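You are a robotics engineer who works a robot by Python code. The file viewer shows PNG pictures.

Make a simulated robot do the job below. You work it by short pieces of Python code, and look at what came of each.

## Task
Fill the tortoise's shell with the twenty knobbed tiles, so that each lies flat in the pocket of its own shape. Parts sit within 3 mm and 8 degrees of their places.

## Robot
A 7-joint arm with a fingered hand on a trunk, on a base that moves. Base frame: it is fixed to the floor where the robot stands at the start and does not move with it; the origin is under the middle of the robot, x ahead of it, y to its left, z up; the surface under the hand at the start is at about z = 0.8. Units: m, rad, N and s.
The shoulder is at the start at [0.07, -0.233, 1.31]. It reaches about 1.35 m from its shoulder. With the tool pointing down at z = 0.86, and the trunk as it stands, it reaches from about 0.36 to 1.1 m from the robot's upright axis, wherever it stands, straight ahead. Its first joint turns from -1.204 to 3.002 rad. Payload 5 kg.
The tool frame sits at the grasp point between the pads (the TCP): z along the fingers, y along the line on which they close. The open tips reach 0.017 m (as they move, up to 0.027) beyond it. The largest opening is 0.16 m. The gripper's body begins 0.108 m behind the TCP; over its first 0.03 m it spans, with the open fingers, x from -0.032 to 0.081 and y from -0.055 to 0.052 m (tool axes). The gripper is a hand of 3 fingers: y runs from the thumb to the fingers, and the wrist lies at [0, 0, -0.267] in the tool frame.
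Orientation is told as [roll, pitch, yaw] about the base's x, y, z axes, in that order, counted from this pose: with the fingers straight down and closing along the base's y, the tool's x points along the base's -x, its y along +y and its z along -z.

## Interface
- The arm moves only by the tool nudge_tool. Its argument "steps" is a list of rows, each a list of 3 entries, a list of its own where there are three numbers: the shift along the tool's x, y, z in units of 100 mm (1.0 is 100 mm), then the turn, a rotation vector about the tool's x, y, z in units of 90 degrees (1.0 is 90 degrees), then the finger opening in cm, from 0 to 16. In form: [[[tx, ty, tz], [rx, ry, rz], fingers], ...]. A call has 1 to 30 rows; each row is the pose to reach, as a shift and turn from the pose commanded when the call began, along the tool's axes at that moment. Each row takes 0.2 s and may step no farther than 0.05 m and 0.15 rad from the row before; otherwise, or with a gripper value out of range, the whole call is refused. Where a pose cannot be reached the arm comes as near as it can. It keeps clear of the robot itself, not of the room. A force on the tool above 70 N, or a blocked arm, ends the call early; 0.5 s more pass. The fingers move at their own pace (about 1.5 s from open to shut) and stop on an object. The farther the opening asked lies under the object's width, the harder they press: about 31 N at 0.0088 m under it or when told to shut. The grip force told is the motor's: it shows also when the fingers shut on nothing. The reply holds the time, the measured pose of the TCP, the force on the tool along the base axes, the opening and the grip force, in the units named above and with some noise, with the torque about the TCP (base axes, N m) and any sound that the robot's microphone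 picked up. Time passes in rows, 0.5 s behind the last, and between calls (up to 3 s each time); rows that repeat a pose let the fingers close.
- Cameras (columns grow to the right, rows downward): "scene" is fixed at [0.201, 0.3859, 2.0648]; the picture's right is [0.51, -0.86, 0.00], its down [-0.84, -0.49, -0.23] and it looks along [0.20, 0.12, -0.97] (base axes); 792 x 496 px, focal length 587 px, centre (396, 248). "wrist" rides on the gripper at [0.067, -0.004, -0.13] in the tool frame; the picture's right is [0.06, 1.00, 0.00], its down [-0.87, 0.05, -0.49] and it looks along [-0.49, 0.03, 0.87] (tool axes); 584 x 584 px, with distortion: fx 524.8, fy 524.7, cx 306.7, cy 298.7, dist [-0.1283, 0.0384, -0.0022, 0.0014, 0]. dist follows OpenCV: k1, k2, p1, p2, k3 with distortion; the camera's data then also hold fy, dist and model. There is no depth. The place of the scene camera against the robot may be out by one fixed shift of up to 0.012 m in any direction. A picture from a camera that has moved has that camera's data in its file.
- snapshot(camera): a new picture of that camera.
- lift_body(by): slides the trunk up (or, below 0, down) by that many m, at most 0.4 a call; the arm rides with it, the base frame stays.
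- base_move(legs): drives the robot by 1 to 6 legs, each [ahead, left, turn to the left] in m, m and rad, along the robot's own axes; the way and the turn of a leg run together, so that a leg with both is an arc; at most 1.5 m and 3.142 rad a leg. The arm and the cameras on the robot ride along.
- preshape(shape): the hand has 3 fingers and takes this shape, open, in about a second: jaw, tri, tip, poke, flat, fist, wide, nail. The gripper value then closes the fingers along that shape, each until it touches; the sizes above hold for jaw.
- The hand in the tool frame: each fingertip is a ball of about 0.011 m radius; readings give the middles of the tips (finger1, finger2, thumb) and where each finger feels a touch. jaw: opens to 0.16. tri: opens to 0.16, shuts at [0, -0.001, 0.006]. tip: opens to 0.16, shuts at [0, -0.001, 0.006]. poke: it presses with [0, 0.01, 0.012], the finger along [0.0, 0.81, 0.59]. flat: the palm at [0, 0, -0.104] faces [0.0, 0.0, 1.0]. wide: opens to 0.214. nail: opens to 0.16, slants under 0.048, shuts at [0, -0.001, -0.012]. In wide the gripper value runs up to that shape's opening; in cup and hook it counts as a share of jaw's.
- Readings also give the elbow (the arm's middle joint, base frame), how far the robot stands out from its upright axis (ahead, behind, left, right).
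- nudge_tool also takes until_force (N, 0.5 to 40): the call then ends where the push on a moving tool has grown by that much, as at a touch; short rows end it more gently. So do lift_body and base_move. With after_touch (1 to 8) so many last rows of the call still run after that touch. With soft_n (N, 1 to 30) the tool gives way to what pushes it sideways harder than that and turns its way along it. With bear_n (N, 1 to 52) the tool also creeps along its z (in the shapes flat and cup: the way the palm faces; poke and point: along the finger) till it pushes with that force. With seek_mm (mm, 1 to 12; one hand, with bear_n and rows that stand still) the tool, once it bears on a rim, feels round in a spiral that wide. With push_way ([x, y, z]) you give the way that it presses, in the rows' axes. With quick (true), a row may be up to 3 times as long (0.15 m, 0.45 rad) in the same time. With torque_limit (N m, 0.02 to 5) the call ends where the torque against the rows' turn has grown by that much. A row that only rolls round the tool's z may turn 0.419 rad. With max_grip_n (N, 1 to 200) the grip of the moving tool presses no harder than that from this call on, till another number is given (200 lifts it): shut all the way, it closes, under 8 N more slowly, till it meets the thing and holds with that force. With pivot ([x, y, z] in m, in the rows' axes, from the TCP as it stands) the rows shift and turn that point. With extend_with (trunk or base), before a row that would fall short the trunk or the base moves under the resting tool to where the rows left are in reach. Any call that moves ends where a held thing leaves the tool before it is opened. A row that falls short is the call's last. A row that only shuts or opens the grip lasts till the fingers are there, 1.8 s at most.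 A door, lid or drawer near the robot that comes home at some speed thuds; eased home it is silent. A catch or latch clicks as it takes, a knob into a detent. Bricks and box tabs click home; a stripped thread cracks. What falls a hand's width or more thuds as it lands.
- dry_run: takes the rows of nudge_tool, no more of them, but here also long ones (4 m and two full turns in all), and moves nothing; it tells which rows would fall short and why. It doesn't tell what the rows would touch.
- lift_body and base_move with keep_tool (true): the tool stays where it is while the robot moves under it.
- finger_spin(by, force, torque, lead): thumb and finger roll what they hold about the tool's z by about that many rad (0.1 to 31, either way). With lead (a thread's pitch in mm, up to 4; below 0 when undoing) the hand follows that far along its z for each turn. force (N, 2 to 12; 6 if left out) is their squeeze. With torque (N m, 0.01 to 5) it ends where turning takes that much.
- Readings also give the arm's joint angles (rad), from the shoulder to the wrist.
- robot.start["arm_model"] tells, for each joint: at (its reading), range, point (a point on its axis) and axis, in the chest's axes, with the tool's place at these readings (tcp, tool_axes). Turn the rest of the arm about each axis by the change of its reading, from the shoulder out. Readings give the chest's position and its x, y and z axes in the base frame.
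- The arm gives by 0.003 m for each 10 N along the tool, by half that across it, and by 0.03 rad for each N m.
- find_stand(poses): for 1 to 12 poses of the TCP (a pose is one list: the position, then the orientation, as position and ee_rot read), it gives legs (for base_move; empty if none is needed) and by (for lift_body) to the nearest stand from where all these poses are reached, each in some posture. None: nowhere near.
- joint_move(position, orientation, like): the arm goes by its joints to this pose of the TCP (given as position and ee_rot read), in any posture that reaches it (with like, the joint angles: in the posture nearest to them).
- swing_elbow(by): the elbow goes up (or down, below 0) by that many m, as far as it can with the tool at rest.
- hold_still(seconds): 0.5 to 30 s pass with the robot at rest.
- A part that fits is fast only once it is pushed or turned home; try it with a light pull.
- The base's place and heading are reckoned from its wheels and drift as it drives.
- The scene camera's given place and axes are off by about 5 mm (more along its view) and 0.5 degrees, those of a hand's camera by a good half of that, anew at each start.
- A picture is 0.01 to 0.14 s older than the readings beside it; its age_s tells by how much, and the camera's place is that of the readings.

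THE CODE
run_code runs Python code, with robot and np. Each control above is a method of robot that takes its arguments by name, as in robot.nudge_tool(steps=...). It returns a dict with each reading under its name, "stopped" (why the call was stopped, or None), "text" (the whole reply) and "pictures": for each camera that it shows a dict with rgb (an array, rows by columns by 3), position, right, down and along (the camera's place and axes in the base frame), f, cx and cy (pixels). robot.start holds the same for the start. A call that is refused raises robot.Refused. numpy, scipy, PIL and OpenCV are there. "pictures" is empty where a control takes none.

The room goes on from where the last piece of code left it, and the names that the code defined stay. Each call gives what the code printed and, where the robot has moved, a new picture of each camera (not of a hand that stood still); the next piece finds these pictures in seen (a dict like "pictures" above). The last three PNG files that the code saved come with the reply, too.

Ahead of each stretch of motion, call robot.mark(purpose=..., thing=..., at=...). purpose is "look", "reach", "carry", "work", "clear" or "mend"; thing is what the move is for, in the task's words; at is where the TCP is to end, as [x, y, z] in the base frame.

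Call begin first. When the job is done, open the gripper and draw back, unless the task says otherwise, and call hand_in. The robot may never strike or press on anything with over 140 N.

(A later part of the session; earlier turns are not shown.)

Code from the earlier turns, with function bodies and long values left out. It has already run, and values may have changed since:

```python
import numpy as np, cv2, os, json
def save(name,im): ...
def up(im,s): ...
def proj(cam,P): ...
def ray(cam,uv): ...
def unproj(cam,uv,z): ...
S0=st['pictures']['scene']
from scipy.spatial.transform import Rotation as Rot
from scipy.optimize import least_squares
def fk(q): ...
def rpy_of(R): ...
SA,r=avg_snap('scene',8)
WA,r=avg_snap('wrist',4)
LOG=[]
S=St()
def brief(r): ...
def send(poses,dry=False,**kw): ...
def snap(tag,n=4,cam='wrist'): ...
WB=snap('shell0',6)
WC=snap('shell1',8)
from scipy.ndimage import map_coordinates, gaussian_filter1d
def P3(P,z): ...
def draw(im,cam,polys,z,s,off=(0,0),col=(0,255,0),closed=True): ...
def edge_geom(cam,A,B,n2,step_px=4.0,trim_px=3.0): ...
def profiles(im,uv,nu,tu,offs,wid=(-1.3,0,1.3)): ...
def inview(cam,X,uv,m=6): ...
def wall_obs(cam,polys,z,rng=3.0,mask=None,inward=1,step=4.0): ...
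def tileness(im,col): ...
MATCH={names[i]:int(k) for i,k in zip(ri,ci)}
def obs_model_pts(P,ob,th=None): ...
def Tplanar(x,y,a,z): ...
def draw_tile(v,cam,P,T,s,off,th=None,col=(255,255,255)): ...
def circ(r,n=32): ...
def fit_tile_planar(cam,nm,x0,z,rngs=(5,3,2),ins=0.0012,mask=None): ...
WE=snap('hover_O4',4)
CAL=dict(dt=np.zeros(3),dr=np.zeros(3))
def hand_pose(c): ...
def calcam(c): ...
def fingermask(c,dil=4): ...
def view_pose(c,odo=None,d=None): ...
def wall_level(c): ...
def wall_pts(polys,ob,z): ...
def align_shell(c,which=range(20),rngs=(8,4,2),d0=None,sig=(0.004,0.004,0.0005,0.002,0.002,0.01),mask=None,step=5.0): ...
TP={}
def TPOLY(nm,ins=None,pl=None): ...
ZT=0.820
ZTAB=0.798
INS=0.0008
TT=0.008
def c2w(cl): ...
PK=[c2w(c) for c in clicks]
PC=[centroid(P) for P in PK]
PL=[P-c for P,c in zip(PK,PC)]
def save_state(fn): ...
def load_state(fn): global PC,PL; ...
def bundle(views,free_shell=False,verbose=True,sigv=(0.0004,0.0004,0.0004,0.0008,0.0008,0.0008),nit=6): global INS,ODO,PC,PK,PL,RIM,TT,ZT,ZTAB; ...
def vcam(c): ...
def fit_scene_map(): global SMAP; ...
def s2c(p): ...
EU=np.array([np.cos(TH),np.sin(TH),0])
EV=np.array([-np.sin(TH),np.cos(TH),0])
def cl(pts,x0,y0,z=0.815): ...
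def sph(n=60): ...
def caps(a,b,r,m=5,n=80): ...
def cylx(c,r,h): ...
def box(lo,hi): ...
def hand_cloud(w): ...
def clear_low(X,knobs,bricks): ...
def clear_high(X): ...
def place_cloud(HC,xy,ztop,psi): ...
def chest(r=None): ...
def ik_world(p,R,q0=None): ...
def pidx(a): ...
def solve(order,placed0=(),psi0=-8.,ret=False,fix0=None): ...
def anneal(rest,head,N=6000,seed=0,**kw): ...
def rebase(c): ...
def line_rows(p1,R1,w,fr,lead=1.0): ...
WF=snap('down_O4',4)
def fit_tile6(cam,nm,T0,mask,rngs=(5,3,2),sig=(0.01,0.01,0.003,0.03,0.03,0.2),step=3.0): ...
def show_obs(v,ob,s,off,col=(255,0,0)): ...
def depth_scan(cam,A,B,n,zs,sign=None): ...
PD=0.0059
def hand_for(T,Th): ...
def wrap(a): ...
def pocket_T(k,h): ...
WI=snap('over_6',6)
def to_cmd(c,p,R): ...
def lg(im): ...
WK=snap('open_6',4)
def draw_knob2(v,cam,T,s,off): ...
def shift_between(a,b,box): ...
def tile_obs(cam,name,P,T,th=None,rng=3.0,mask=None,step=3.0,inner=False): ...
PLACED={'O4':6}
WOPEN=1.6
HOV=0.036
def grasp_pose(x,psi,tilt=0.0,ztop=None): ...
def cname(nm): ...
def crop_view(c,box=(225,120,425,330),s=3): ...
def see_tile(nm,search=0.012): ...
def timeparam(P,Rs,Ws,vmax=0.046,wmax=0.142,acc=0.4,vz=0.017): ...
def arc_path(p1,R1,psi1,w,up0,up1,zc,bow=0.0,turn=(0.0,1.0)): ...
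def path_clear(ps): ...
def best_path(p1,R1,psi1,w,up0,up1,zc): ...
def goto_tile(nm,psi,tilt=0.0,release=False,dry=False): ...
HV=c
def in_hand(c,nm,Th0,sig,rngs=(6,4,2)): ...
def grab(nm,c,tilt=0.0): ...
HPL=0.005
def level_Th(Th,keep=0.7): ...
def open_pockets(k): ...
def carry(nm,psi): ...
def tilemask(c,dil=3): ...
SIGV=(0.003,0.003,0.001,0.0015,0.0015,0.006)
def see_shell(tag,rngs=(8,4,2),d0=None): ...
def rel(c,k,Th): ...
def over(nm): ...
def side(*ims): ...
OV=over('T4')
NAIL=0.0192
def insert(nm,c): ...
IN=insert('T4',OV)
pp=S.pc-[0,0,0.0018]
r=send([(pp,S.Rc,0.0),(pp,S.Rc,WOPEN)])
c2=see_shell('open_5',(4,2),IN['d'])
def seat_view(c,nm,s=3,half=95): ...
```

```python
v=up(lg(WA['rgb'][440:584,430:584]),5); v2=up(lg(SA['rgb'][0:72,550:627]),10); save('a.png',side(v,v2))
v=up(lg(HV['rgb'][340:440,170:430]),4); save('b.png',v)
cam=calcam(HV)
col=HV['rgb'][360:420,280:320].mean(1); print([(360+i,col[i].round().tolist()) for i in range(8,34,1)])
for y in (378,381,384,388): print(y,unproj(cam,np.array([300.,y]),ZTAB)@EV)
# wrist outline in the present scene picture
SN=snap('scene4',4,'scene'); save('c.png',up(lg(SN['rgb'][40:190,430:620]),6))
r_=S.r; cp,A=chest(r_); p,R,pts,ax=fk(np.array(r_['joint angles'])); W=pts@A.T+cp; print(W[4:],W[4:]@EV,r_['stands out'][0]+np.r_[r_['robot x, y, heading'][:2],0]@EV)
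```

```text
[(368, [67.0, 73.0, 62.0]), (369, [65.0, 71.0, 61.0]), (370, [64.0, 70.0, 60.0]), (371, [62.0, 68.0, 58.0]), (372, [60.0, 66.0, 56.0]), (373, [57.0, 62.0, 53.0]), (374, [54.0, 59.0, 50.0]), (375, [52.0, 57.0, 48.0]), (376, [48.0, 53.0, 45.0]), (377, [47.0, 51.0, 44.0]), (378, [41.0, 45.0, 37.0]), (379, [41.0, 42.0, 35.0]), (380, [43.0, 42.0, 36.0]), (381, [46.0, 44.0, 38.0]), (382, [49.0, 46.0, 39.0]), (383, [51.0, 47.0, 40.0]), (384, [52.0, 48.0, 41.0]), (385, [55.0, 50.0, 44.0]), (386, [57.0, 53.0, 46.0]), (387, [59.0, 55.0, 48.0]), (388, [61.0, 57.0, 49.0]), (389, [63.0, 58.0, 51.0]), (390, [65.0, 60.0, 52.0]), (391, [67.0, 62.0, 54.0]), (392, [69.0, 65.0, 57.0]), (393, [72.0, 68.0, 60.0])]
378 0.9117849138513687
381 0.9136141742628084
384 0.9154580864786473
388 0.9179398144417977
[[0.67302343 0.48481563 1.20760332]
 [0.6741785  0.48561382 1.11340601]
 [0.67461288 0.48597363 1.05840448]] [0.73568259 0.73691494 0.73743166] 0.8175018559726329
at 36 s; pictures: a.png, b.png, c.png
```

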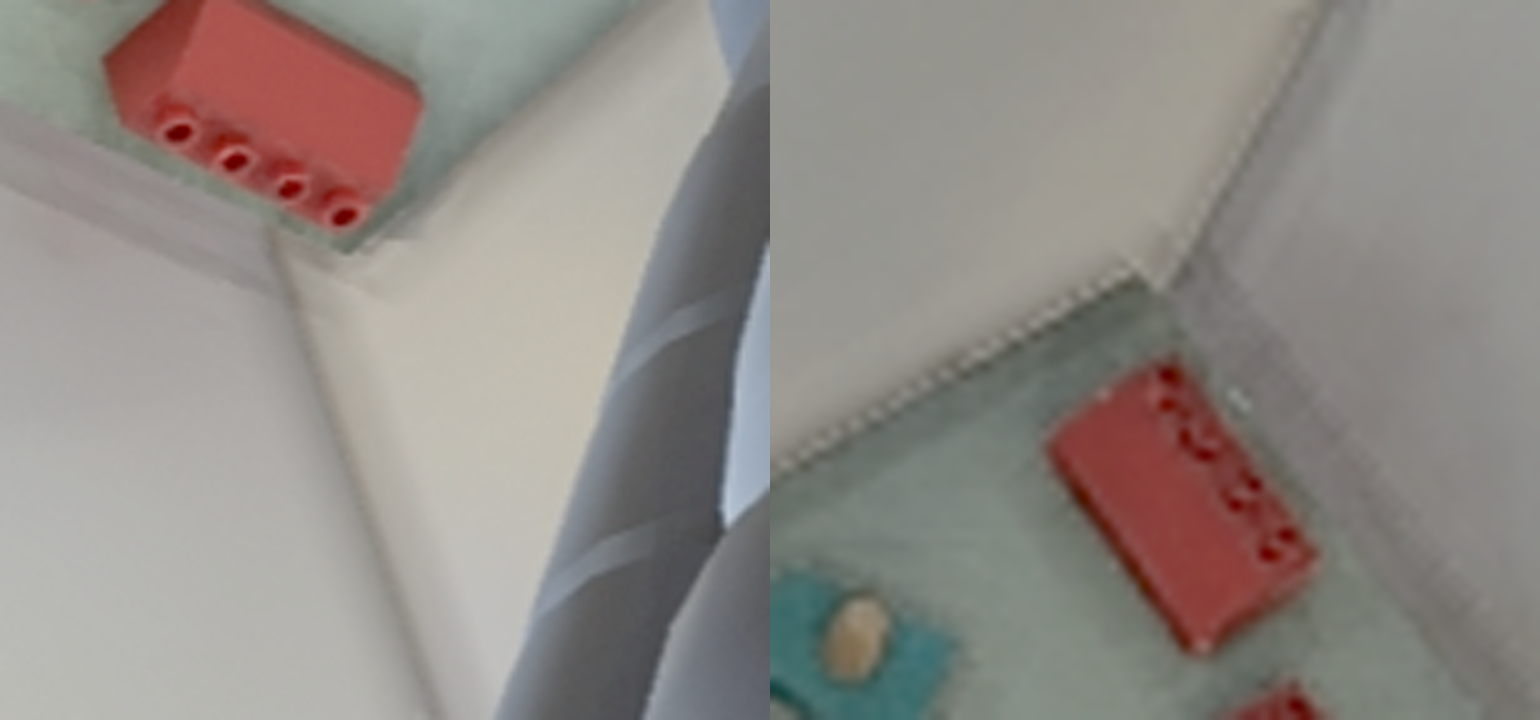

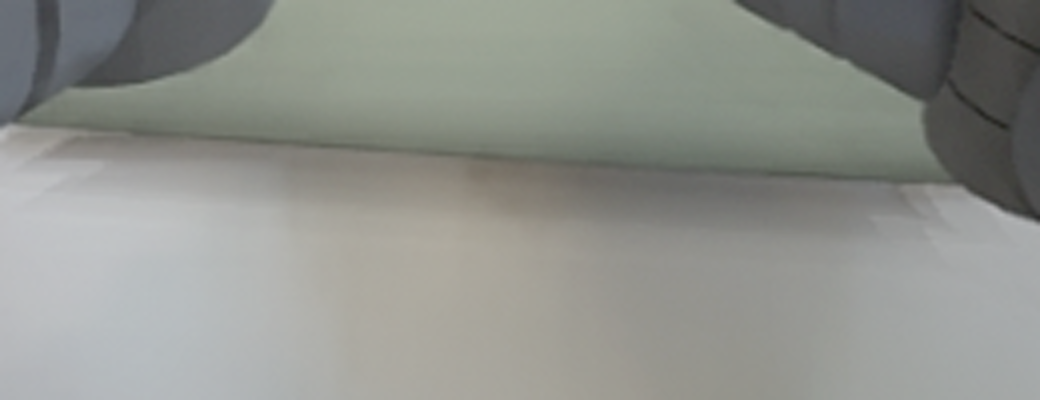

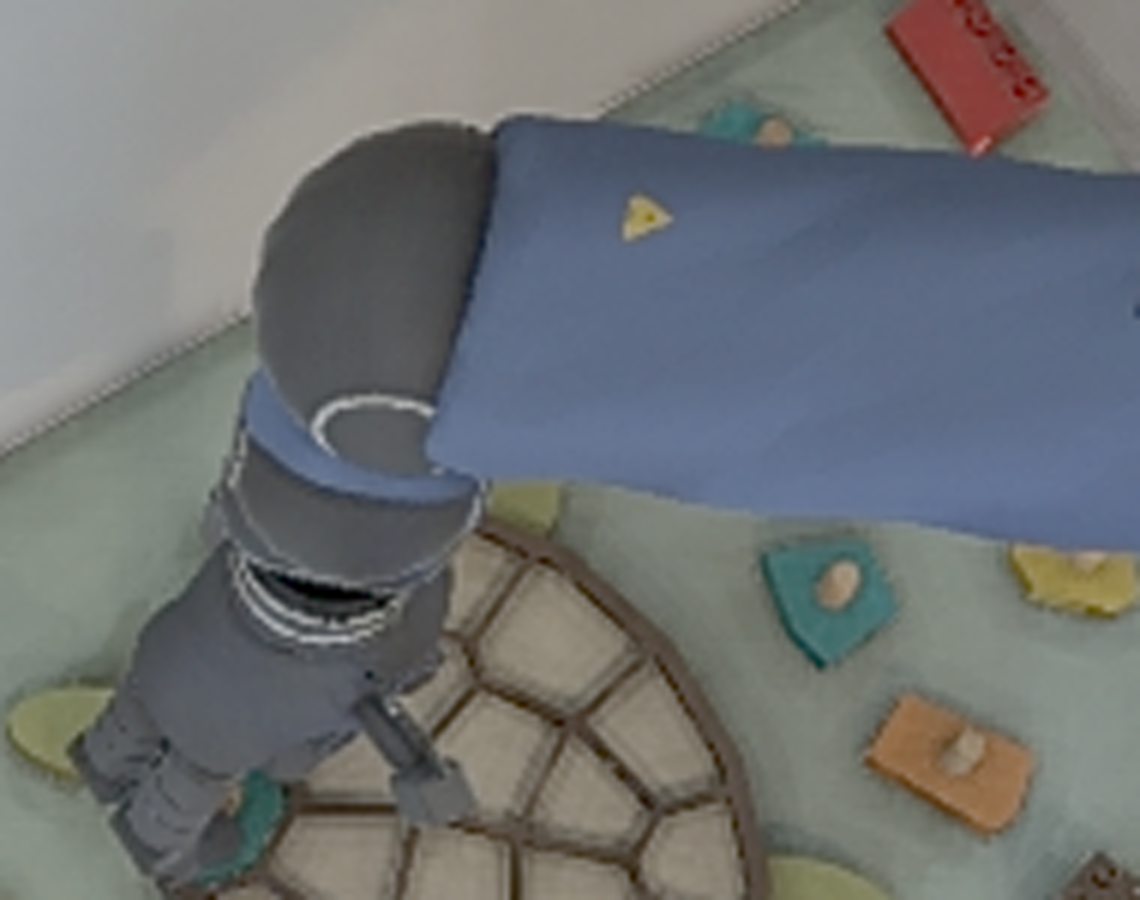

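```python
cw=vcam(WA); A1=[cw['position'][:2]]; 
for uv,us in (((484.0,485.2),(589.0,28.3)),((517.6,582.6),(605.0,0.0))):
    d1=ray(cw,np.array(uv))[:2]; p1=cw['position'][:2]; a=s2c(S0['position'][:2]); b=s2c(unproj(S0,np.array(us),0.808)); d2=b-a
    t=np.linalg.solve(np.c_[d1,-d2],a-p1); X=p1+d1*t[0]; print('corner u,v',X@EU[:2],X@EV[:2],'angle between views',np.degrees(np.arccos(d1@d2/np.linalg.norm(d1)/np.linalg.norm(d2))))
# cap outline at the wrist's height
for uv in [(255,290),(290,195),(350,145),(420,122),(515,116),(250,390)]:
    X=unproj(S0,(np.array(uv)+.5)/6-.5+[430,40],1.212); print(uv,(s2c(X)@EV[:2]-0.7405).round(3))
for nm,tl_ in (('O3',0),('O3',2.5),('T1',0),('T1',2.5)):
    pg,Rg=grasp_pose(TP[nm],0.0,np.radians(tl_)); q,e=ik_world(pg,Rg); cp,A=chest(); W=fk(q)[2]@A.T+cp; print(nm,tl_,q.round(2),(W[3:]@EV+0.004).round(3))
```

```text
corner u,v 0.8609945866180598 0.9177560908123806 angle between views 25.703580297176575
corner u,v 0.86094724967602 0.9159551294660505 angle between views 25.686988754686308
(255, 290) 0.018
(290, 195) 0.037
(350, 145) 0.041
(420, 122) 0.037
(515, 116) 0.025
(250, 390) -0.006
O3 0 [ 1.73  0.7  -2.11  1.6  -1.13  0.11  0.87] [0.567 0.859 0.867 0.867]
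O3 2.5 [ 1.73  0.72 -2.11  1.63 -1.11  0.06  0.88] [0.56  0.847 0.855 0.857]
T1 0 [ 1.72  0.94 -2.26  0.99 -1.12  0.37  0.09] [0.473 0.862 0.865 0.865]
T1 2.5 [ 1.73  0.97 -2.25  1.05 -1.08  0.33  0.11] [0.455 0.846 0.854 0.856]
at 36 s; pictures: none, as the robot has not moved
```

```python
VW=0.916; UW=0.858; YK=0.004; YH=0.0072
S.pc,S.Rc=hand_pose(c2); S.pc=view_pose(c2,d=c2['d'])[0]-[0,0,0.001]
TILT=np.radians(3)
r=goto_tile('O3',0.0,TILT); HV=see_tile('O3'); save('a.png',HV['vis'])
```

```text
path rows 9 bow 0 wall clearance 14
t 37.9 pos [0.6278 0.6516 0.8639] (u 0.2677 v 0.8643) rot [0.002, -0.043, 1.104] F [-0.7, 0.1, 0.5] w 0.0169 gf 0.1 stop None
   q [1.768, 0.744, -2.073, 1.67, -1.161, 0.07, 0.89] elbow u,v,z [0.53 0.55 1.38] chest z 1.3123 cmd-meas mm [-0.1 -2.2 -0.1]
   stands out v 0.921
O3 seen; vs map mm/mrad [-0.7 -1.6 -3.1] dz 0.8 fit px 0.11 [ 2 28 17  0 26 18] hand-goal [-0.2  1.4 -1.3] [3. 8. 0.]
at 38 s; pictures: scene, wrist, a.png
```

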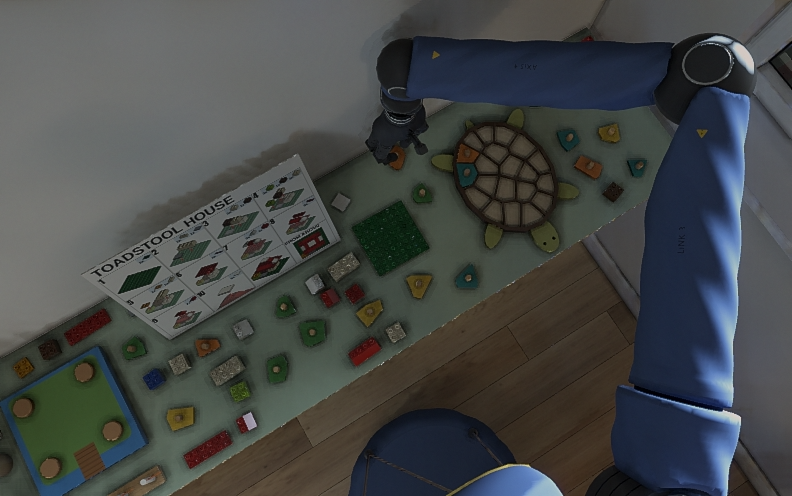

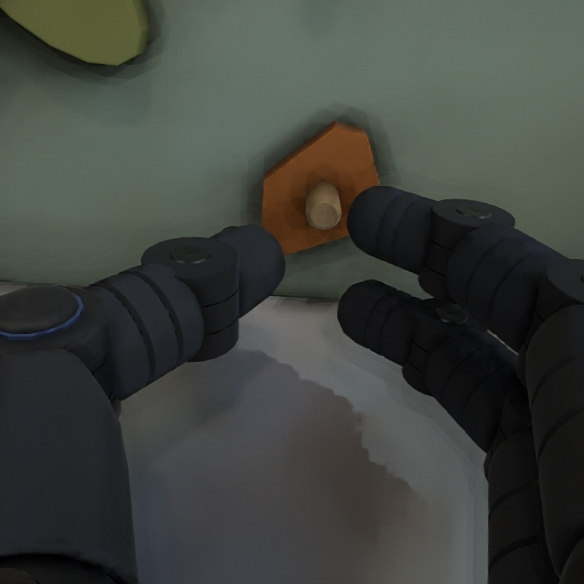

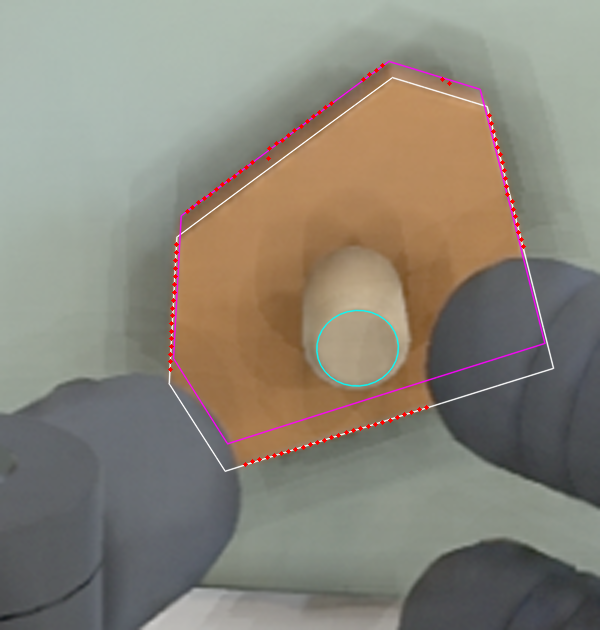

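```python
def best_path(p1,R1,psi1,w,up0,up1,zc):
    ends=min(path_clear([(S.pc,S.Rc,w)]),path_clear([(p1,R1,w)])); out=[]
    for bow in (0,0.02,0.04,0.06,0.08,0.1):
        for turn in ((0,1),(0.15,1),(0,0.85),(0.3,1),(0,0.7)):
            ps,psi=arc_path(p1,R1,psi1,w,up0,up1,zc,bow,turn); c=path_clear(ps)
            if c>=min(0.035,ends-0.002): out.append((len(ps)+bow*30,bow,turn,c,ps,psi)); break
        if out and (out[0][2]==(0,1) or len(out)>1): break
    if not out: raise RuntimeError('no clear path')
    _,bow,turn,c,ps,psi=min(out,key=lambda o:o[0])
    print('   path rows',len(ps),'bow',bow,turn,'wall clearance %.0f'%(c*1000)); return ps,psi
def send_long(ps,**kw):
    while len(ps)>30:
        r=send(ps[:30],**kw); ps=ps[30:]
        if r['stopped']: return r
    return send(ps,**kw)
def carry(nm,psi):
    k=MATCH[nm]; t=S.Th[1].copy(); t[1]=max(t[1],YH); t[0]=0.5*t[0]-0.0002; S.Th=(S.Th[0],t); p1,R1=hand_for(pocket_T(k,HPL),S.Th)
    ps,psi1=best_path(p1,R1,psi,0.0,0.026,0.017,p1[2]-HPL+0.036)
    robot.mark(purpose='carry',thing=cname(nm),at=[float(a) for a in p1-[0,0,HPL+PD]])
    r=send_long(ps); S.psi=psi1; S.goal=(p1,R1); brief(r); print('  ',r['fingertips'],r.get('touch'),'psi %.0f'%np.degrees(psi1)); return r
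G=grab('O3',HV,TILT)
assert G['e']<0.4 and abs(S.Th[1][0])<0.003
carry('O3',np.radians(86)); OV=over('O3'); save('a.png',side(G['vis'],OV['vis'],OV['vis2']))
```

```text
t 40.4 pos [0.6264 0.6454 0.8284] (u 0.2693 v 0.8581) rot [-0.001, -0.052, 1.105] F [0.1, 0.1, -0.2] w 0.0002 gf 2.9 stop None
   q [1.726, 0.744, -2.087, 1.667, -1.119, 0.028, 0.888] elbow u,v,z [0.53 0.55 1.37] chest z 1.3162 cmd-meas mm [ 0.6  2.4 -0.1]
   [[0.0153, 0.0055, 0.0074], [-0.0155, 0.0114, 0.0056], [0.0004, -0.0099, 0.0045]] [[0.0057, 0.0072, 0.0065], [-0.0058, 0.0078, 0.0063], [0.0009, 0.0007, 0.0052]] None
   in hand mm [-0.1  6.4 22.2] change [-0.9  2.4  0.8] deg [ 0.2  0.1 -1.8] fit 0.20 [16 39  0  0 15  8]
   path rows 15 bow 0 (0, 1) wall clearance 16
t 43.8 pos [0.7589 0.4649 0.853 ] (u 0.4688 v 0.7565) rot [0.007, -0.052, 2.583] F [-0.3, 0.1, 0.1] w 0.0002 gf 2.7 stop None
   q [1.868, 1.086, -2.206, 1.742, -1.154, 0.112, -0.873] elbow u,v,z [0.65 0.4  1.37] chest z 1.3121 cmd-meas mm [-0.4  2.1 -0.5]
   [[0.0155, 0.0045, 0.0058], [-0.0157, 0.0104, 0.0055], [-0.0001, -0.0087, 0.0046]] [[0.0066, 0.0053, 0.0055], [-0.0062, 0.009, 0.0058], [0.002, 0.0013, 0.005]] psi 85
   shell fit [ 2.4 -0.5 -0.9 -2.  -0.2  0.8] n 371 px 0.14 wl 40.5
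   in hand mm [ 0.2  7.  22.2] change [ 0.5 -0.2 -0. ] deg [ 0.3 -0.  -1.8] fit 0.10 [ 6 48  0  0  9  9]
   tile vs pocket mm [ 2.2 -2.4 10.1] deg [ 0.2 -0.1  1.8]
at 44 s; pictures: scene, wrist, a.png
```

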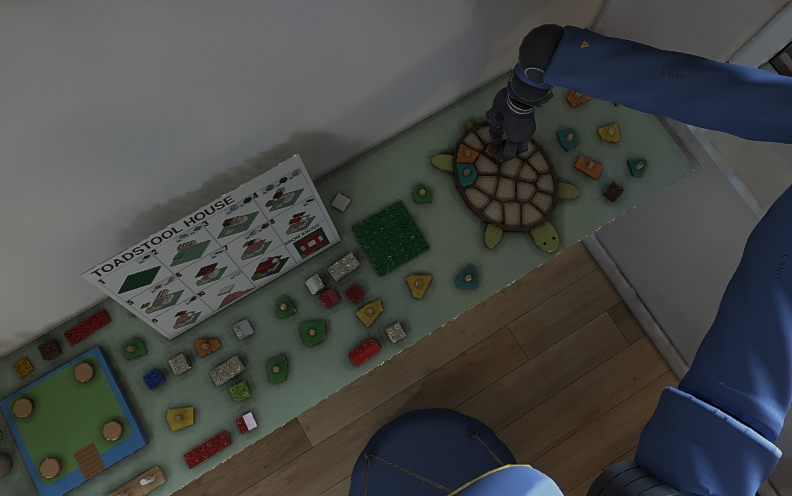

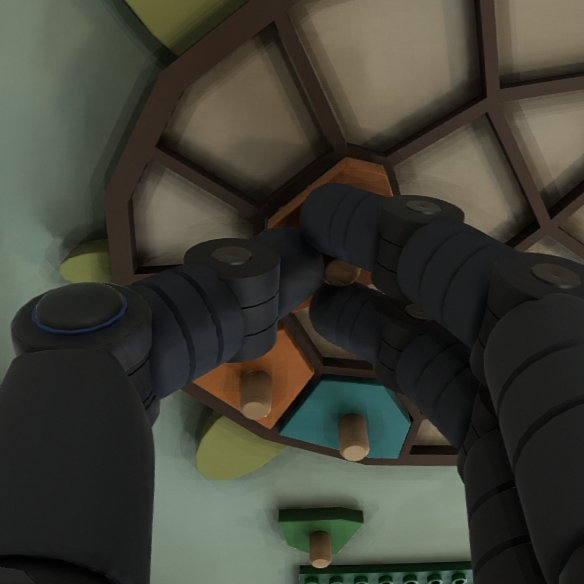

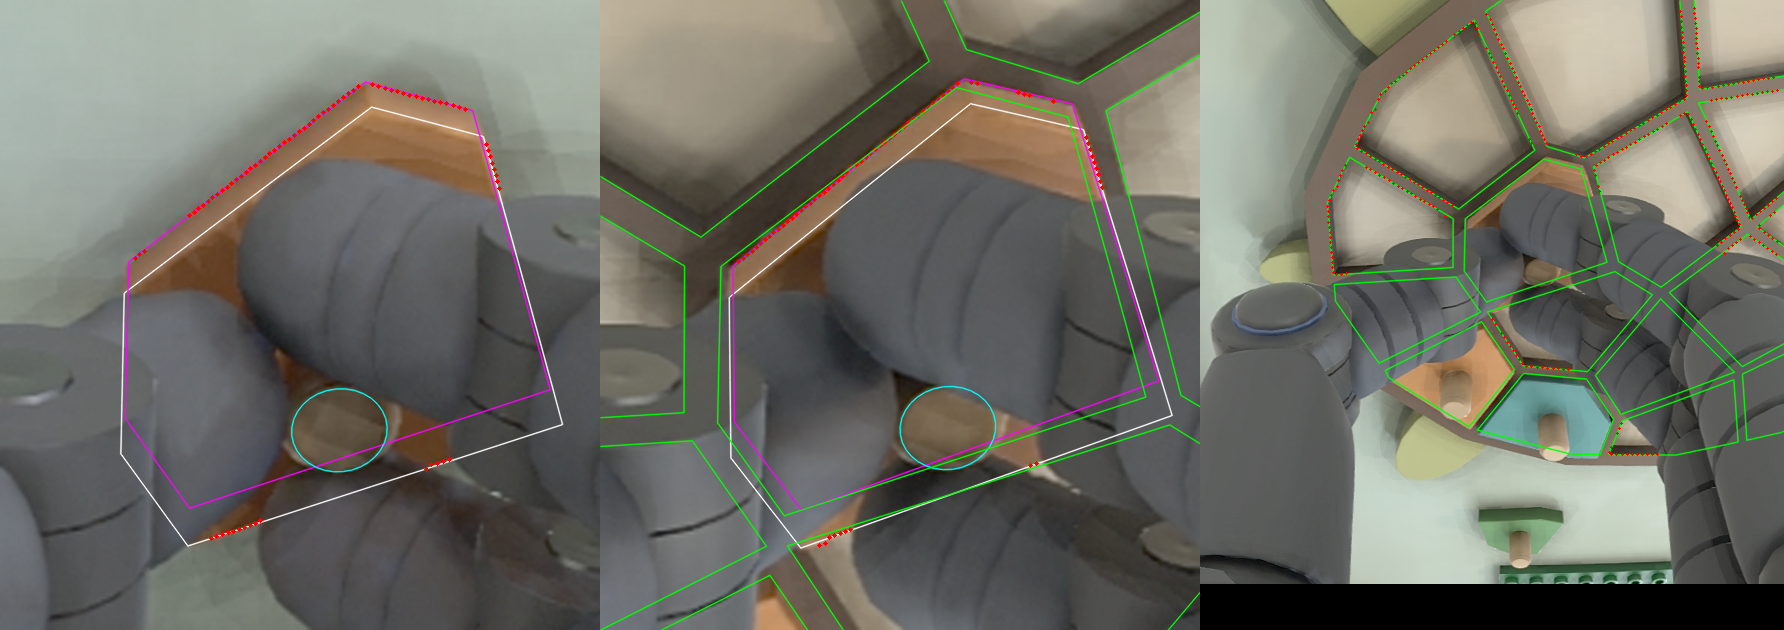

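```python
def by_tag(t): return [c for c in LOG if c['tag']==t][-1]
def recollect(c):
    m=fingermask(c)|tilemask(c); c['wob']=wall_obs(vcam(c),{k:PK[k] for k in c['empty']},ZT,2.0,m,step=6); c.setdefault('tob',{})
WI['empty']=WK['empty']=[j for j in range(20) if j!=6]
SV=[WI,WK,by_tag('over_5'),by_tag('open_5'),OV]
for c in SV: recollect(c)
old=dict(CAL)
bundle([WA,WB,WC,WE,WF]+SV,free_shell=True,sigv=(0.0006,0.0006,0.0006,0.001,0.001,0.001)); save_state('s3.pkl')
def refit(nm,c):
    k=MATCH[nm]; m=fingermask(c)|tilemask(c); d,ob,e=align_shell(c,which=c['empty'],rngs=(4,2),d0=c['d'],sig=SIGV,mask=m); c['d']=d; print('   shell fit',(d*1000).round(1),len(ob),round(e,2))
    S.Th=in_hand(c,nm,S.Th,(0.002,0.002,0.0007,0.015,0.015,0.06)); a,b=rel(c,k,S.Th); print('   tile vs pocket mm',a.round(1),'deg',b.round(1))
refit('O3',OV)
```

```text
dt [ 0.72 -3.94 -4.16] +- [0.22 0.18 0.32]
dr [-5.87  0.03 -2.72] +- [0.64 0.57 1.48]
ZT ZTAB INS TT [8.1841e+02 7.9913e+02 8.1000e-01 8.1600e+00] +- [0.46 0.56 0.06 0.18]
odo [-9.87 21.01 29.46] +- [0.58 0.58 0.98]
shell aff [-0.58  0.06 -3.7  -1.65  1.57 -4.15  0.06  0.63] +- [0.27 0.3  1.89 1.7  1.75 1.84 2.27 1.92]
start [ 0.38  0.89  0.29  0.55  0.09 -0.59]
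shell0 [-0.38 -0.89  0.24 -0.04 -1.13  0.15]
shell1 [ 0.36  0.59 -0.19 -0.37  0.61 -0.54]
hover_O4 [ 0.2   0.24 -0.58  0.17 -0.15 -1.47]
down_O4 [ 0.03 -0.07  0.92  0.27 -0.55  0.32]
over_6 [-0.94 -0.02  0.84 -0.03  0.3   1.37]
open_6 [-0.15 -0.15 -1.03  0.31 -0.15  0.87]
over_5 [-0.53  0.18  0.3  -0.06 -0.24 -0.82]
open_5 [-0.19 -0.36 -0.32 -0.14  0.69 -0.37]
over_17 [ 1.24 -0.42 -0.48 -1.03  0.39  0.49]
2 [0.26, 0.3, 0.19, 0.12, 0.15, 0.07, 0.18, 0.12, 0.17, 0.12, 0.19, 0.21, 0.2, 0.09, 0.23, 0.12, 0.18, 0.16, 0.15, 0.18, 0.15, 0.17, 0.39, 0.32]
   shell fit [ 1.2 -0.4 -0.5 -1.4  0.5  0.6] 374 0.07
   in hand mm [ 0.5  7.  21.9] change [ 0.3 -0.  -0.3] deg [ 0.2 -0.1  0.1] fit 0.10 [ 6 47  0  0  9  9]
   tile vs pocket mm [ 2.  -2.4  9.7] deg [ 0.4 -0.   1.8]
at 44 s; pictures: none, as the robot has not moved
```

```python
def lineup(nm,c,h=0.0018,gain=0.85):
    k=MATCH[nm]; rebase(c); p1,R1=to_cmd(c,*hand_for(pocket_T(k,h),S.Th)); p1[:2]=S.pc[:2]+(p1-S.pc)[:2]*gain; p1[2]=min(p1[2],S.pc[2]-0.001); print('   correction mm',((p1-S.pc)*1000).round(1))
    r=send(line_rows(p1,R1,0.0,[0.55,1.0],1.4)); print('   F',r['wrist_force'],r['stopped']); return over(nm)
def insert(nm,c):
    k=MATCH[nm]; rebase(c); p1,R1=hand_for(pocket_T(k,-PD),S.Th); extra=np.clip(S.Th[1][2]-0.016*abs(S.Th[0][0,2])-0.0200,0.0004,0.002); p1=p1-[0,0,extra]
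    p1,R1=to_cmd(c,p1,R1); D=S.pc[2]-p1[2]; print('   last move mm',((p1-S.pc)*1000).round(1))
    fr=[0.15,0.45,0.72,0.9,1.0] if D<0.0105 else [0.15,0.38,0.6,0.8,0.92,1.0]
    r=send(line_rows(p1,R1,0.0,fr,7.0),until_force=9); brief(r); print('  ',r['fingertips'],r.get('touch'))
    c2=see_shell('in_%d'%k,(4,2),c['d']); a,b=rel(c2,k,S.Th); print('   tile vs pocket mm',a.round(1),'deg',b.round(1),'pressed extra %.1f'%(extra*1000)); c2['rel']=a
    c2['vis'],c2['raw']=seat_view(c2,nm); return c2
OV=lineup('O3',OV); a,b=rel(OV,17,S.Th); vs=[OV['vis']]
if np.hypot(*a[:2])<1.3 and abs(b[2])<1.5:
    IN=insert('O3',OV); vs+=[IN['vis'],IN['raw']]
save('a.png',side(*vs))
```

```text
correction mm [-1.6  2.  -2. ]
   F [0.7, 0.6, 0.2] None
   shell fit [ 2.5  0.8 -0.6  0.4  1.4  1.5] n 387 px 0.08 wl 37.5
   in hand mm [ 0.3  6.9 21.8] change [-0.2 -0.1 -0. ] deg [ 0.  -0.  -0.1] fit 0.06 [16 46  0  0  9  9]
   tile vs pocket mm [-0.5  0.3  8.2] deg [ 0.4  0.1 -0. ]
   last move mm [ 0.5 -0.1 -9.3]
t 45.9 pos [0.7567 0.4679 0.8428] (u 0.4655 v 0.7582) rot [0.011, -0.048, 2.552] F [-0.1, 0.2, 1.6] w 0.0002 gf 3.0 stop None
   q [1.847, 1.077, -2.201, 1.733, -1.147, 0.105, -0.84] elbow u,v,z [0.65 0.4  1.37] chest z 1.3121 cmd-meas mm [-1.9 -1.6 -0.9]
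   [[0.0155, 0.0045, 0.0058], [-0.0157, 0.0104, 0.0055], [-0.0001, -0.0087, 0.0046]] [[0.0073, 0.0054, 0.0068], [-0.0061, 0.0071, 0.0062], [0.0025, -0.0011, 0.0073]]
   shell fit [ 1.4 -0.1 -1.3  0.2  2.2  0.3] n 369 px 0.08 wl 42.5
   tile vs pocket mm [-0.1 -0.7 -0.7] deg [-0.  -0.1 -0. ] pressed extra 1.1
at 46 s; pictures: scene, wrist, a.png
```

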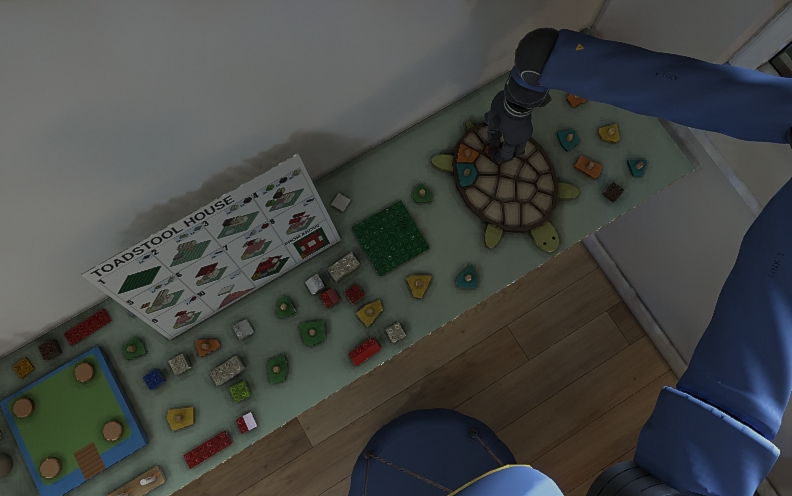

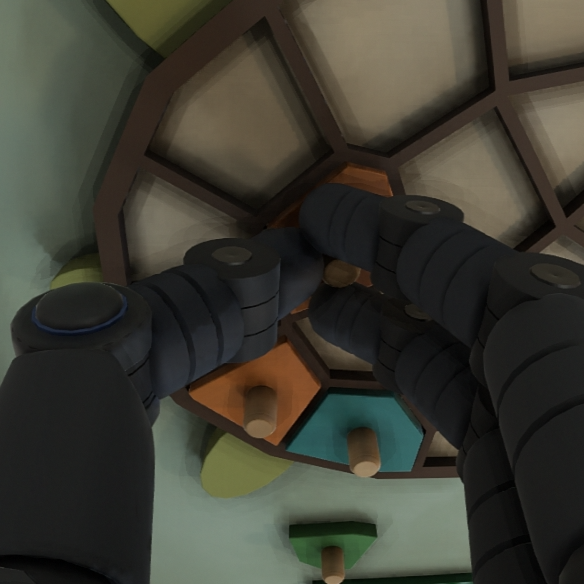

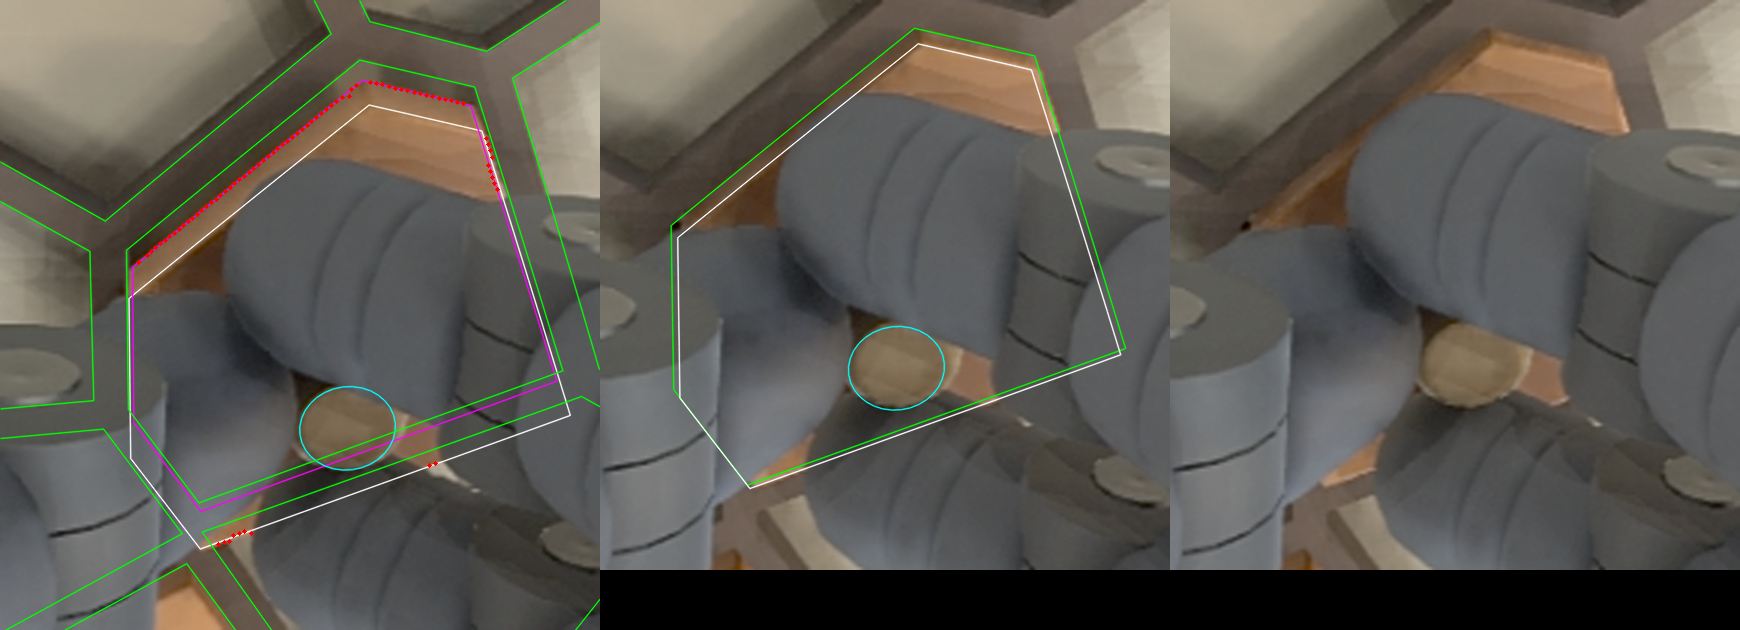

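```python
WREL=1.25
def goto_tile(nm,psi,tilt=0.0,release=None):
    pg,Rg=grasp_pose(TP[nm],psi,tilt); p1=pg+[0,0,HOV]; pre=[]; p0=S.pc.copy()
    if release:
        sh=S.Rc@np.array([0,np.clip(S.Th[1][1]-0.0037,0,0.004),0]); sh[2]=-0.0005; pr=S.pc+sh; pre=[(pr,S.Rc,WREL),(pr,S.Rc,WREL)]; S.pc=pr; PLACED[release]=MATCH[release]
    try: ps,psi1=best_path(p1,Rg,psi,WOPEN,0.025,0.003,0.884)
    finally: z0=S.pc[2]; S.pc=p0
    if release:
        n=next(i for i,(p,R,w) in enumerate(ps) if p[2]>z0+0.03)+1
        ps=[(p,R,WREL if i<n else w) for i,(p,R,w) in enumerate(ps)]
        robot.mark(purpose='clear',thing=cname(release),at=[float(a) for a in pr+[0,0,0.03]])
        r=send(pre); print('   released: F',r['wrist_force'],'w',r['width'],r['fingertips'],r.get('touch'))
        c=see_shell('open_%d'%MATCH[release],(4,2),S.dlast); S.open=c; S.openvis=seat_view(c,release)
        ok=seated(c,release)
        if not ok: print('NOT SEATED?'); return None
    robot.mark(purpose='reach',thing=cname(nm),at=[float(a) for a in pg])
    r=send_long(ps); S.psi=psi1; S.goal=(p1,Rg); brief(r); print('   stands out v %.3f'%(r['stands out'][0]+np.r_[r['robot x, y, heading'][:2],0]@EV)); return r
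def knob_top(c,nm,T,rng=7):
    """where the knob's far outline lies against the tile colour, as an offset in mm from T"""
    cam=vcam(c); im=c['rgb'].astype(np.float32); m=fingermask(c,2); offs=np.arange(-rng,rng+.01,.25); x=np.zeros(2)
    prof=[(0.0063,0.0),(0.0063,0.0145),(0.0060,0.016),(0.0054,0.0172),(0.0046,0.018)]
    X=np.concatenate([P3(circ(r_,90),z) for r_,z in prof])@T[0].T+T[1]; uv=proj(cam,X); h=cv2.convexHull(uv.astype(np.float32),returnPoints=False)[:,0]
    h=h[X[h,2]-T[1][2]>0.01]; c0=proj(cam,T[1]+[0,0,0.015]); nu=uv[h]-c0; nu/=np.linalg.norm(nu,axis=1)[:,None]
    pr=profiles(im,uv[h],nu,np.c_[-nu[:,1],nu[:,0]],offs); ch=pr/(pr.sum(-1,keepdims=True)+6); G=np.linalg.norm(gaussian_filter1d(pr,2.5,axis=1,order=1),axis=-1); j=G.argmax(1); pts=uv[h]+nu*offs[j][:,None]
    ii=np.clip(np.round(pts).astype(int),0,583); ok=(j>2)&(j<len(offs)-3)&~m[ii[:,1],ii[:,0]]
    if ok.sum()<10: return None
    s=least_squares(lambda x:np.r_[((proj(cam,X[h][ok]+np.r_[x,0])-pts[ok])*nu[ok]).sum(1),x/0.003],[0,0],loss='cauchy',f_scale=0.7,x_scale=1e-3)
    return s.x*1000,ok.sum(),np.median(abs(s.fun))
def seated(c,nm):
    k=MATCH[nm]; T0=pocket_T(k,-PD); cam=vcam(c); P=TPOLY(nm); m=fingermask(c,3); kt=knob_top(c,nm,T0)
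    ob=tile_obs(cam,nm,P,T0,rng=6,mask=m,step=3,inner=True); res_=((proj(cam,obs_model_pts(P,ob)+T0[1])-ob[:,3:5])*ob[:,5:7]).sum(1) if len(ob) else np.zeros(0)
    print('   seat',nm,'knob top off mm',None if kt is None else (kt[0].round(1),int(kt[1]),round(float(kt[2]),2)),'far edges px',[round(float(np.median(res_[ob[:,0]==e])),1) for e in np.unique(ob[:,0])])
    return kt is None or np.hypot(*kt[0])<1.9
seated(by_tag('open_5'),'T4'); seated(WK,'O4'); seated(IN,'O4'); seated(IN,'T4')
S.dlast=IN['d']
r=goto_tile('O1',np.radians(87),release='O3'); vs=list(S.openvis)
if r: HV=see_tile('O1'); vs.append(HV['vis'])
save('a.png',side(*vs))
```

```text
seat T4 knob top off mm (array([0.2, 1.1]), 53, 0.36) far edges px [-2.5, -2.8, -1.0]
   seat O4 knob top off mm (array([-0.4, -0.5]), 52, 0.4) far edges px [0.5, 0.5, 0.2]
   seat O4 knob top off mm (array([-0.2, -0.5]), 53, 0.17) far edges px [0.5, 0.0, -1.9]
   seat T4 knob top off mm (array([0.5, 0.9]), 53, 0.19) far edges px [-2.0, -1.6, 1.6]
   path rows 10 bow 0 (0, 1) wall clearance 65
   released: F [-0.1, 0.8, 0.8] w 0.0138 [[0.0152, 0.0162, 0.0064], [-0.0146, 0.0173, 0.0062], [-0.0005, -0.0196, 0.0048]] [[0.0206, 0.0141, 0.0174], None, None]
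   shell fit [ 1.3  0.1  0.6  0.8 -0.5  1. ] n 431 px 0.08 wl 41.5
   seat O3 knob top off mm (array([-0.1, -0.6]), 52, 0.29) far edges px [1.3, -0.1, -3.0]
t 49.0 pos [0.9847 0.3757 0.8651] (u 0.7106 v 0.7784) rot [0.002, 0.002, 2.621] F [0.2, -0.4, -0.3] w 0.0152 gf 0.0 stop None
   q [1.855, 1.147, -2.215, 1.304, -1.227, 0.204, -1.382] elbow u,v,z [0.67 0.37 1.36] chest z 1.3129 cmd-meas mm [-2.2 -0.2 -0.5]
   stands out v 0.870
O1 seen; vs map mm/mrad [-4.5  0.2  1.2] dz -3.4 fit px 0.11 [37  0 14 37] hand-goal [ 1.8 -0.1  1.5] [ 2.  2. -3.]
at 49 s; pictures: scene, wrist, a.png
```

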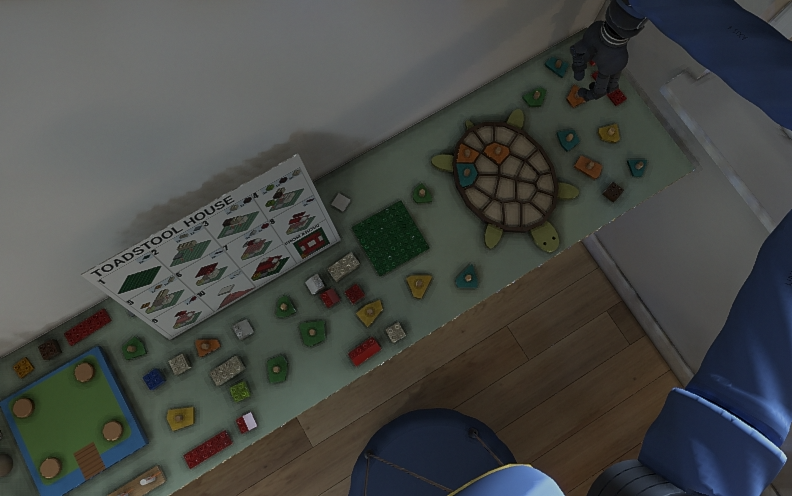

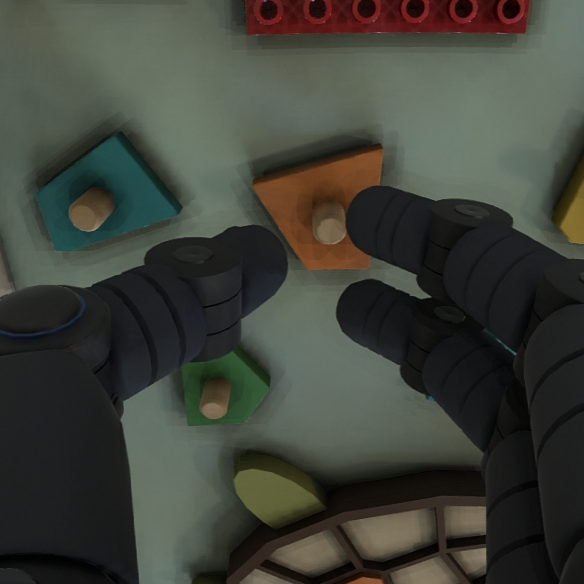

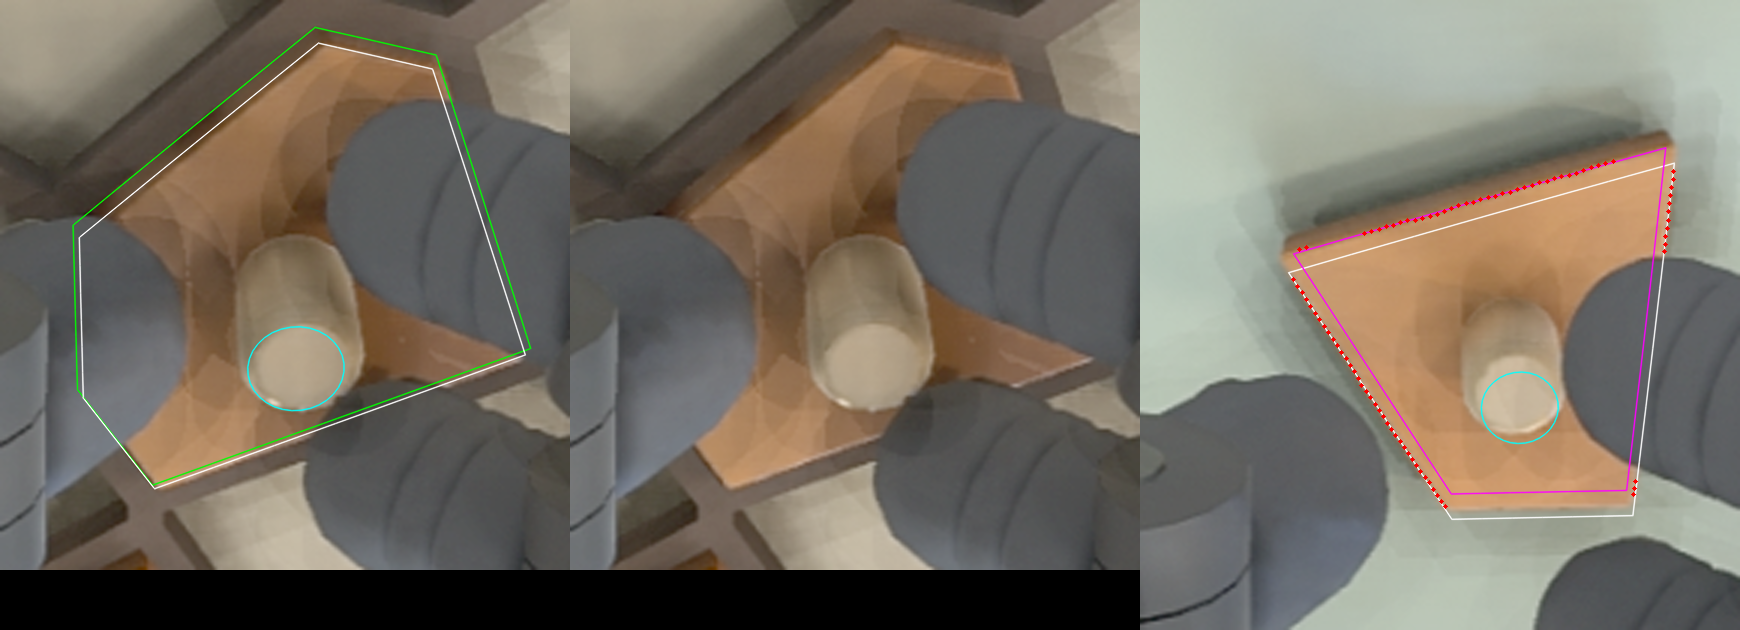

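```python
import inspect
def tile_obs(cam,name,P,T,th=None,rng=3.0,mask=None,step=3.0,inner=False):
    th=TT if th is None else th
    R,t0=T; im=cam['rgb'].astype(np.float32); out=[]; ds=0.25; offs=np.arange(-rng-5,rng+5.01,ds); col=name[0]
    thr={'T':0.11,'G':0.12,'O':0.25,'Y':0.22}[col]
    for e in range(len(P)):
        a,b=P[e],P[(e+1)%len(P)]; d=(b-a)/np.linalg.norm(b-a); n=R@np.array([d[1],-d[0],0])
        mid=R@np.r_[(a+b)/2,0]+t0; facing=(cam['position']-mid)@n>0; zl=-th if (facing and not inner) else 0.
        if inner and facing: continue
        g=edge_geom(cam,R@np.r_[a,zl]+t0,R@np.r_[b,zl]+t0,n,step,2.5)
        if g is None: continue
        t,X,uv,nu,tu=g; ok=inview(cam,X,uv)
        if mask is not None:
            ii=np.clip(np.round(uv).astype(int),0,583); ok&=~mask[ii[:,1],ii[:,0]]
        if not ok.any(): continue
        t,uv,nu,tu=t[ok],uv[ok],nu[ok],tu[ok]
        pr=profiles(im,uv,nu,tu,offs); Gc=np.linalg.norm(gaussian_filter1d(pr,2.5,axis=1,order=1),axis=-1)/ds
        for i in range(len(t)):
            gi=Gc[i]; cs=np.where((gi[1:-1]>gi[:-2])&(gi[1:-1]>=gi[2:])&(np.abs(offs[1:-1])<=rng)&(gi[1:-1]>1.5))[0]+1; best=None
            for j in cs:
                ci,co=pr[i,j-12:j-5].mean(0),pr[i,j+7:j+13].mean(0); ti,to=tileness(ci,col),tileness(co,col)
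                ui,uo=ti*(ci.sum()+6),to*(co.sum()+6)
                if ti<thr or ui<7 or uo>0.62*ui or to>min(0.72*ti,1.1*thr): continue
                if col=='O' and (ci[0]-ci[1])<0.11*ci.sum(): continue
                if col=='Y' and (ci[0]-ci[1])>0.13*ci.sum(): continue
                sc=gi[j]*(1-uo/ui)/(1+(offs[j]/rng)**2)
                if best is None or sc>best[0]: best=(sc,j)
            if best:
                j=best[1]; o=offs[j]+ds*0.5*(gi[j-1]-gi[j+1])/(gi[j-1]-2*gi[j]+gi[j+1]-1e-9); out.append((e,zl,t[i],*(uv[i]+nu[i]*o),*nu[i],1.0,0))
    return np.array(out).reshape(-1,9)
def see_tile(nm,search=0.012,c=None):
    c=c or snap('hover_'+nm,4); cam=calcam(c); m=fingermask(c,3); best=None
    for dx,dy in [(0,0)]+[(search*0.5*np.cos(a),search*0.5*np.sin(a)) for a in np.arange(6)*np.pi/3]:
        try: x,e,n=fit_tile_planar(cam,nm,TP[nm]+[dx,dy,0],ZTAB+TT,rngs=(14,8,4,2),ins=INS,mask=m)
        except Exception as ex: continue
        if best is None or n/(1+e)>best[0]: best=(n/(1+e),x,e,n)
    T,xx,e,ob=fit_tile6(cam,nm,Tplanar(*best[1],ZTAB+TT),m,rngs=(5,3,2),sig=(0.01,0.01,0.003,0.002,0.002,0.1),step=2.5)
    x=np.r_[T[1][:2],np.arctan2(T[0][1,0],T[0][0,0])]; kt=knob_top(c,nm,T); dz=T[1][2]-ZTAB-TT
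    print(nm,'seen; vs map mm/mrad',((x-TP[nm])*1000).round(1),'dz %.1f'%(dz*1000),'fit px %.2f'%e,np.bincount(ob[:,0].astype(int),minlength=len(PL[MATCH[nm]])),'knob',None if kt is None else kt[0].round(1),'hand-goal',((hand_pose(c)[0]-S.goal[0])*1000).round(1),((rpy_of(hand_pose(c)[1])-rpy_of(S.goal[1]))*1000).round(0))
    v,s,off=crop_view(c,(215,105,415,315)); draw_tile(v,cam,TPOLY(nm),T,s,off); draw_knob2(v,cam,T,s,off); show_obs(v,ob,s,off); c['T']=T; c['x']=x; c['vis']=v; c['e']=e; c['nob']=len(ob)
    c['ok']=bool(e<0.35 and len(ob)>55 and abs(dz)<0.003 and kt is not None and np.hypot(*kt[0])<0.9); print('   ok',c['ok'])
    return c
HV=see_tile('O1',c=HV)
cam=calcam(HV); m=fingermask(HV,3)
for nm in ('T1','G1'):
    x,e,n=fit_tile_planar(cam,nm,TP[nm],ZTAB+TT,rngs=(14,8,4,2),ins=INS,mask=m); print(nm,((x-TP[nm])*1000).round(1),e,n)
    if e<0.5 and n>60: TP[nm]=x
for c,nm in ((by_tag('over_17'),'O3'),(by_tag('over_5'),'T4')): in_hand(c,nm,c['Th'],(0.002,0.002,0.0007,0.015,0.015,0.06))
save('a.png',HV['vis'])
```

```text
O1 seen; vs map mm/mrad [-1.  -0.7 -1.6] dz 1.1 fit px 0.24 [39 23 18 44] knob [0.1 0. ] hand-goal [ 1.8 -0.1  1.5] [ 2.  2. -3.]
   ok True
T1 [-0.4  0.1 20.2] 0.4722870008368031 147
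G1 [-1.8 -0.1 -8.2] 0.28133014329187095 77
   in hand mm [ 0.4  7.  21.8] change [ 0.1  0.1 -0. ] deg [0.3 0.  0.2] fit 0.21 [16 13  0  0  9 10]
   in hand mm [ 0.   7.1 20. ] change [ 0.4 -0.1 -0.6] deg [0.1 0.1 0.3] fit 0.05 [12  0  0  3 33 41]
at 49 s; pictures: a.png
```

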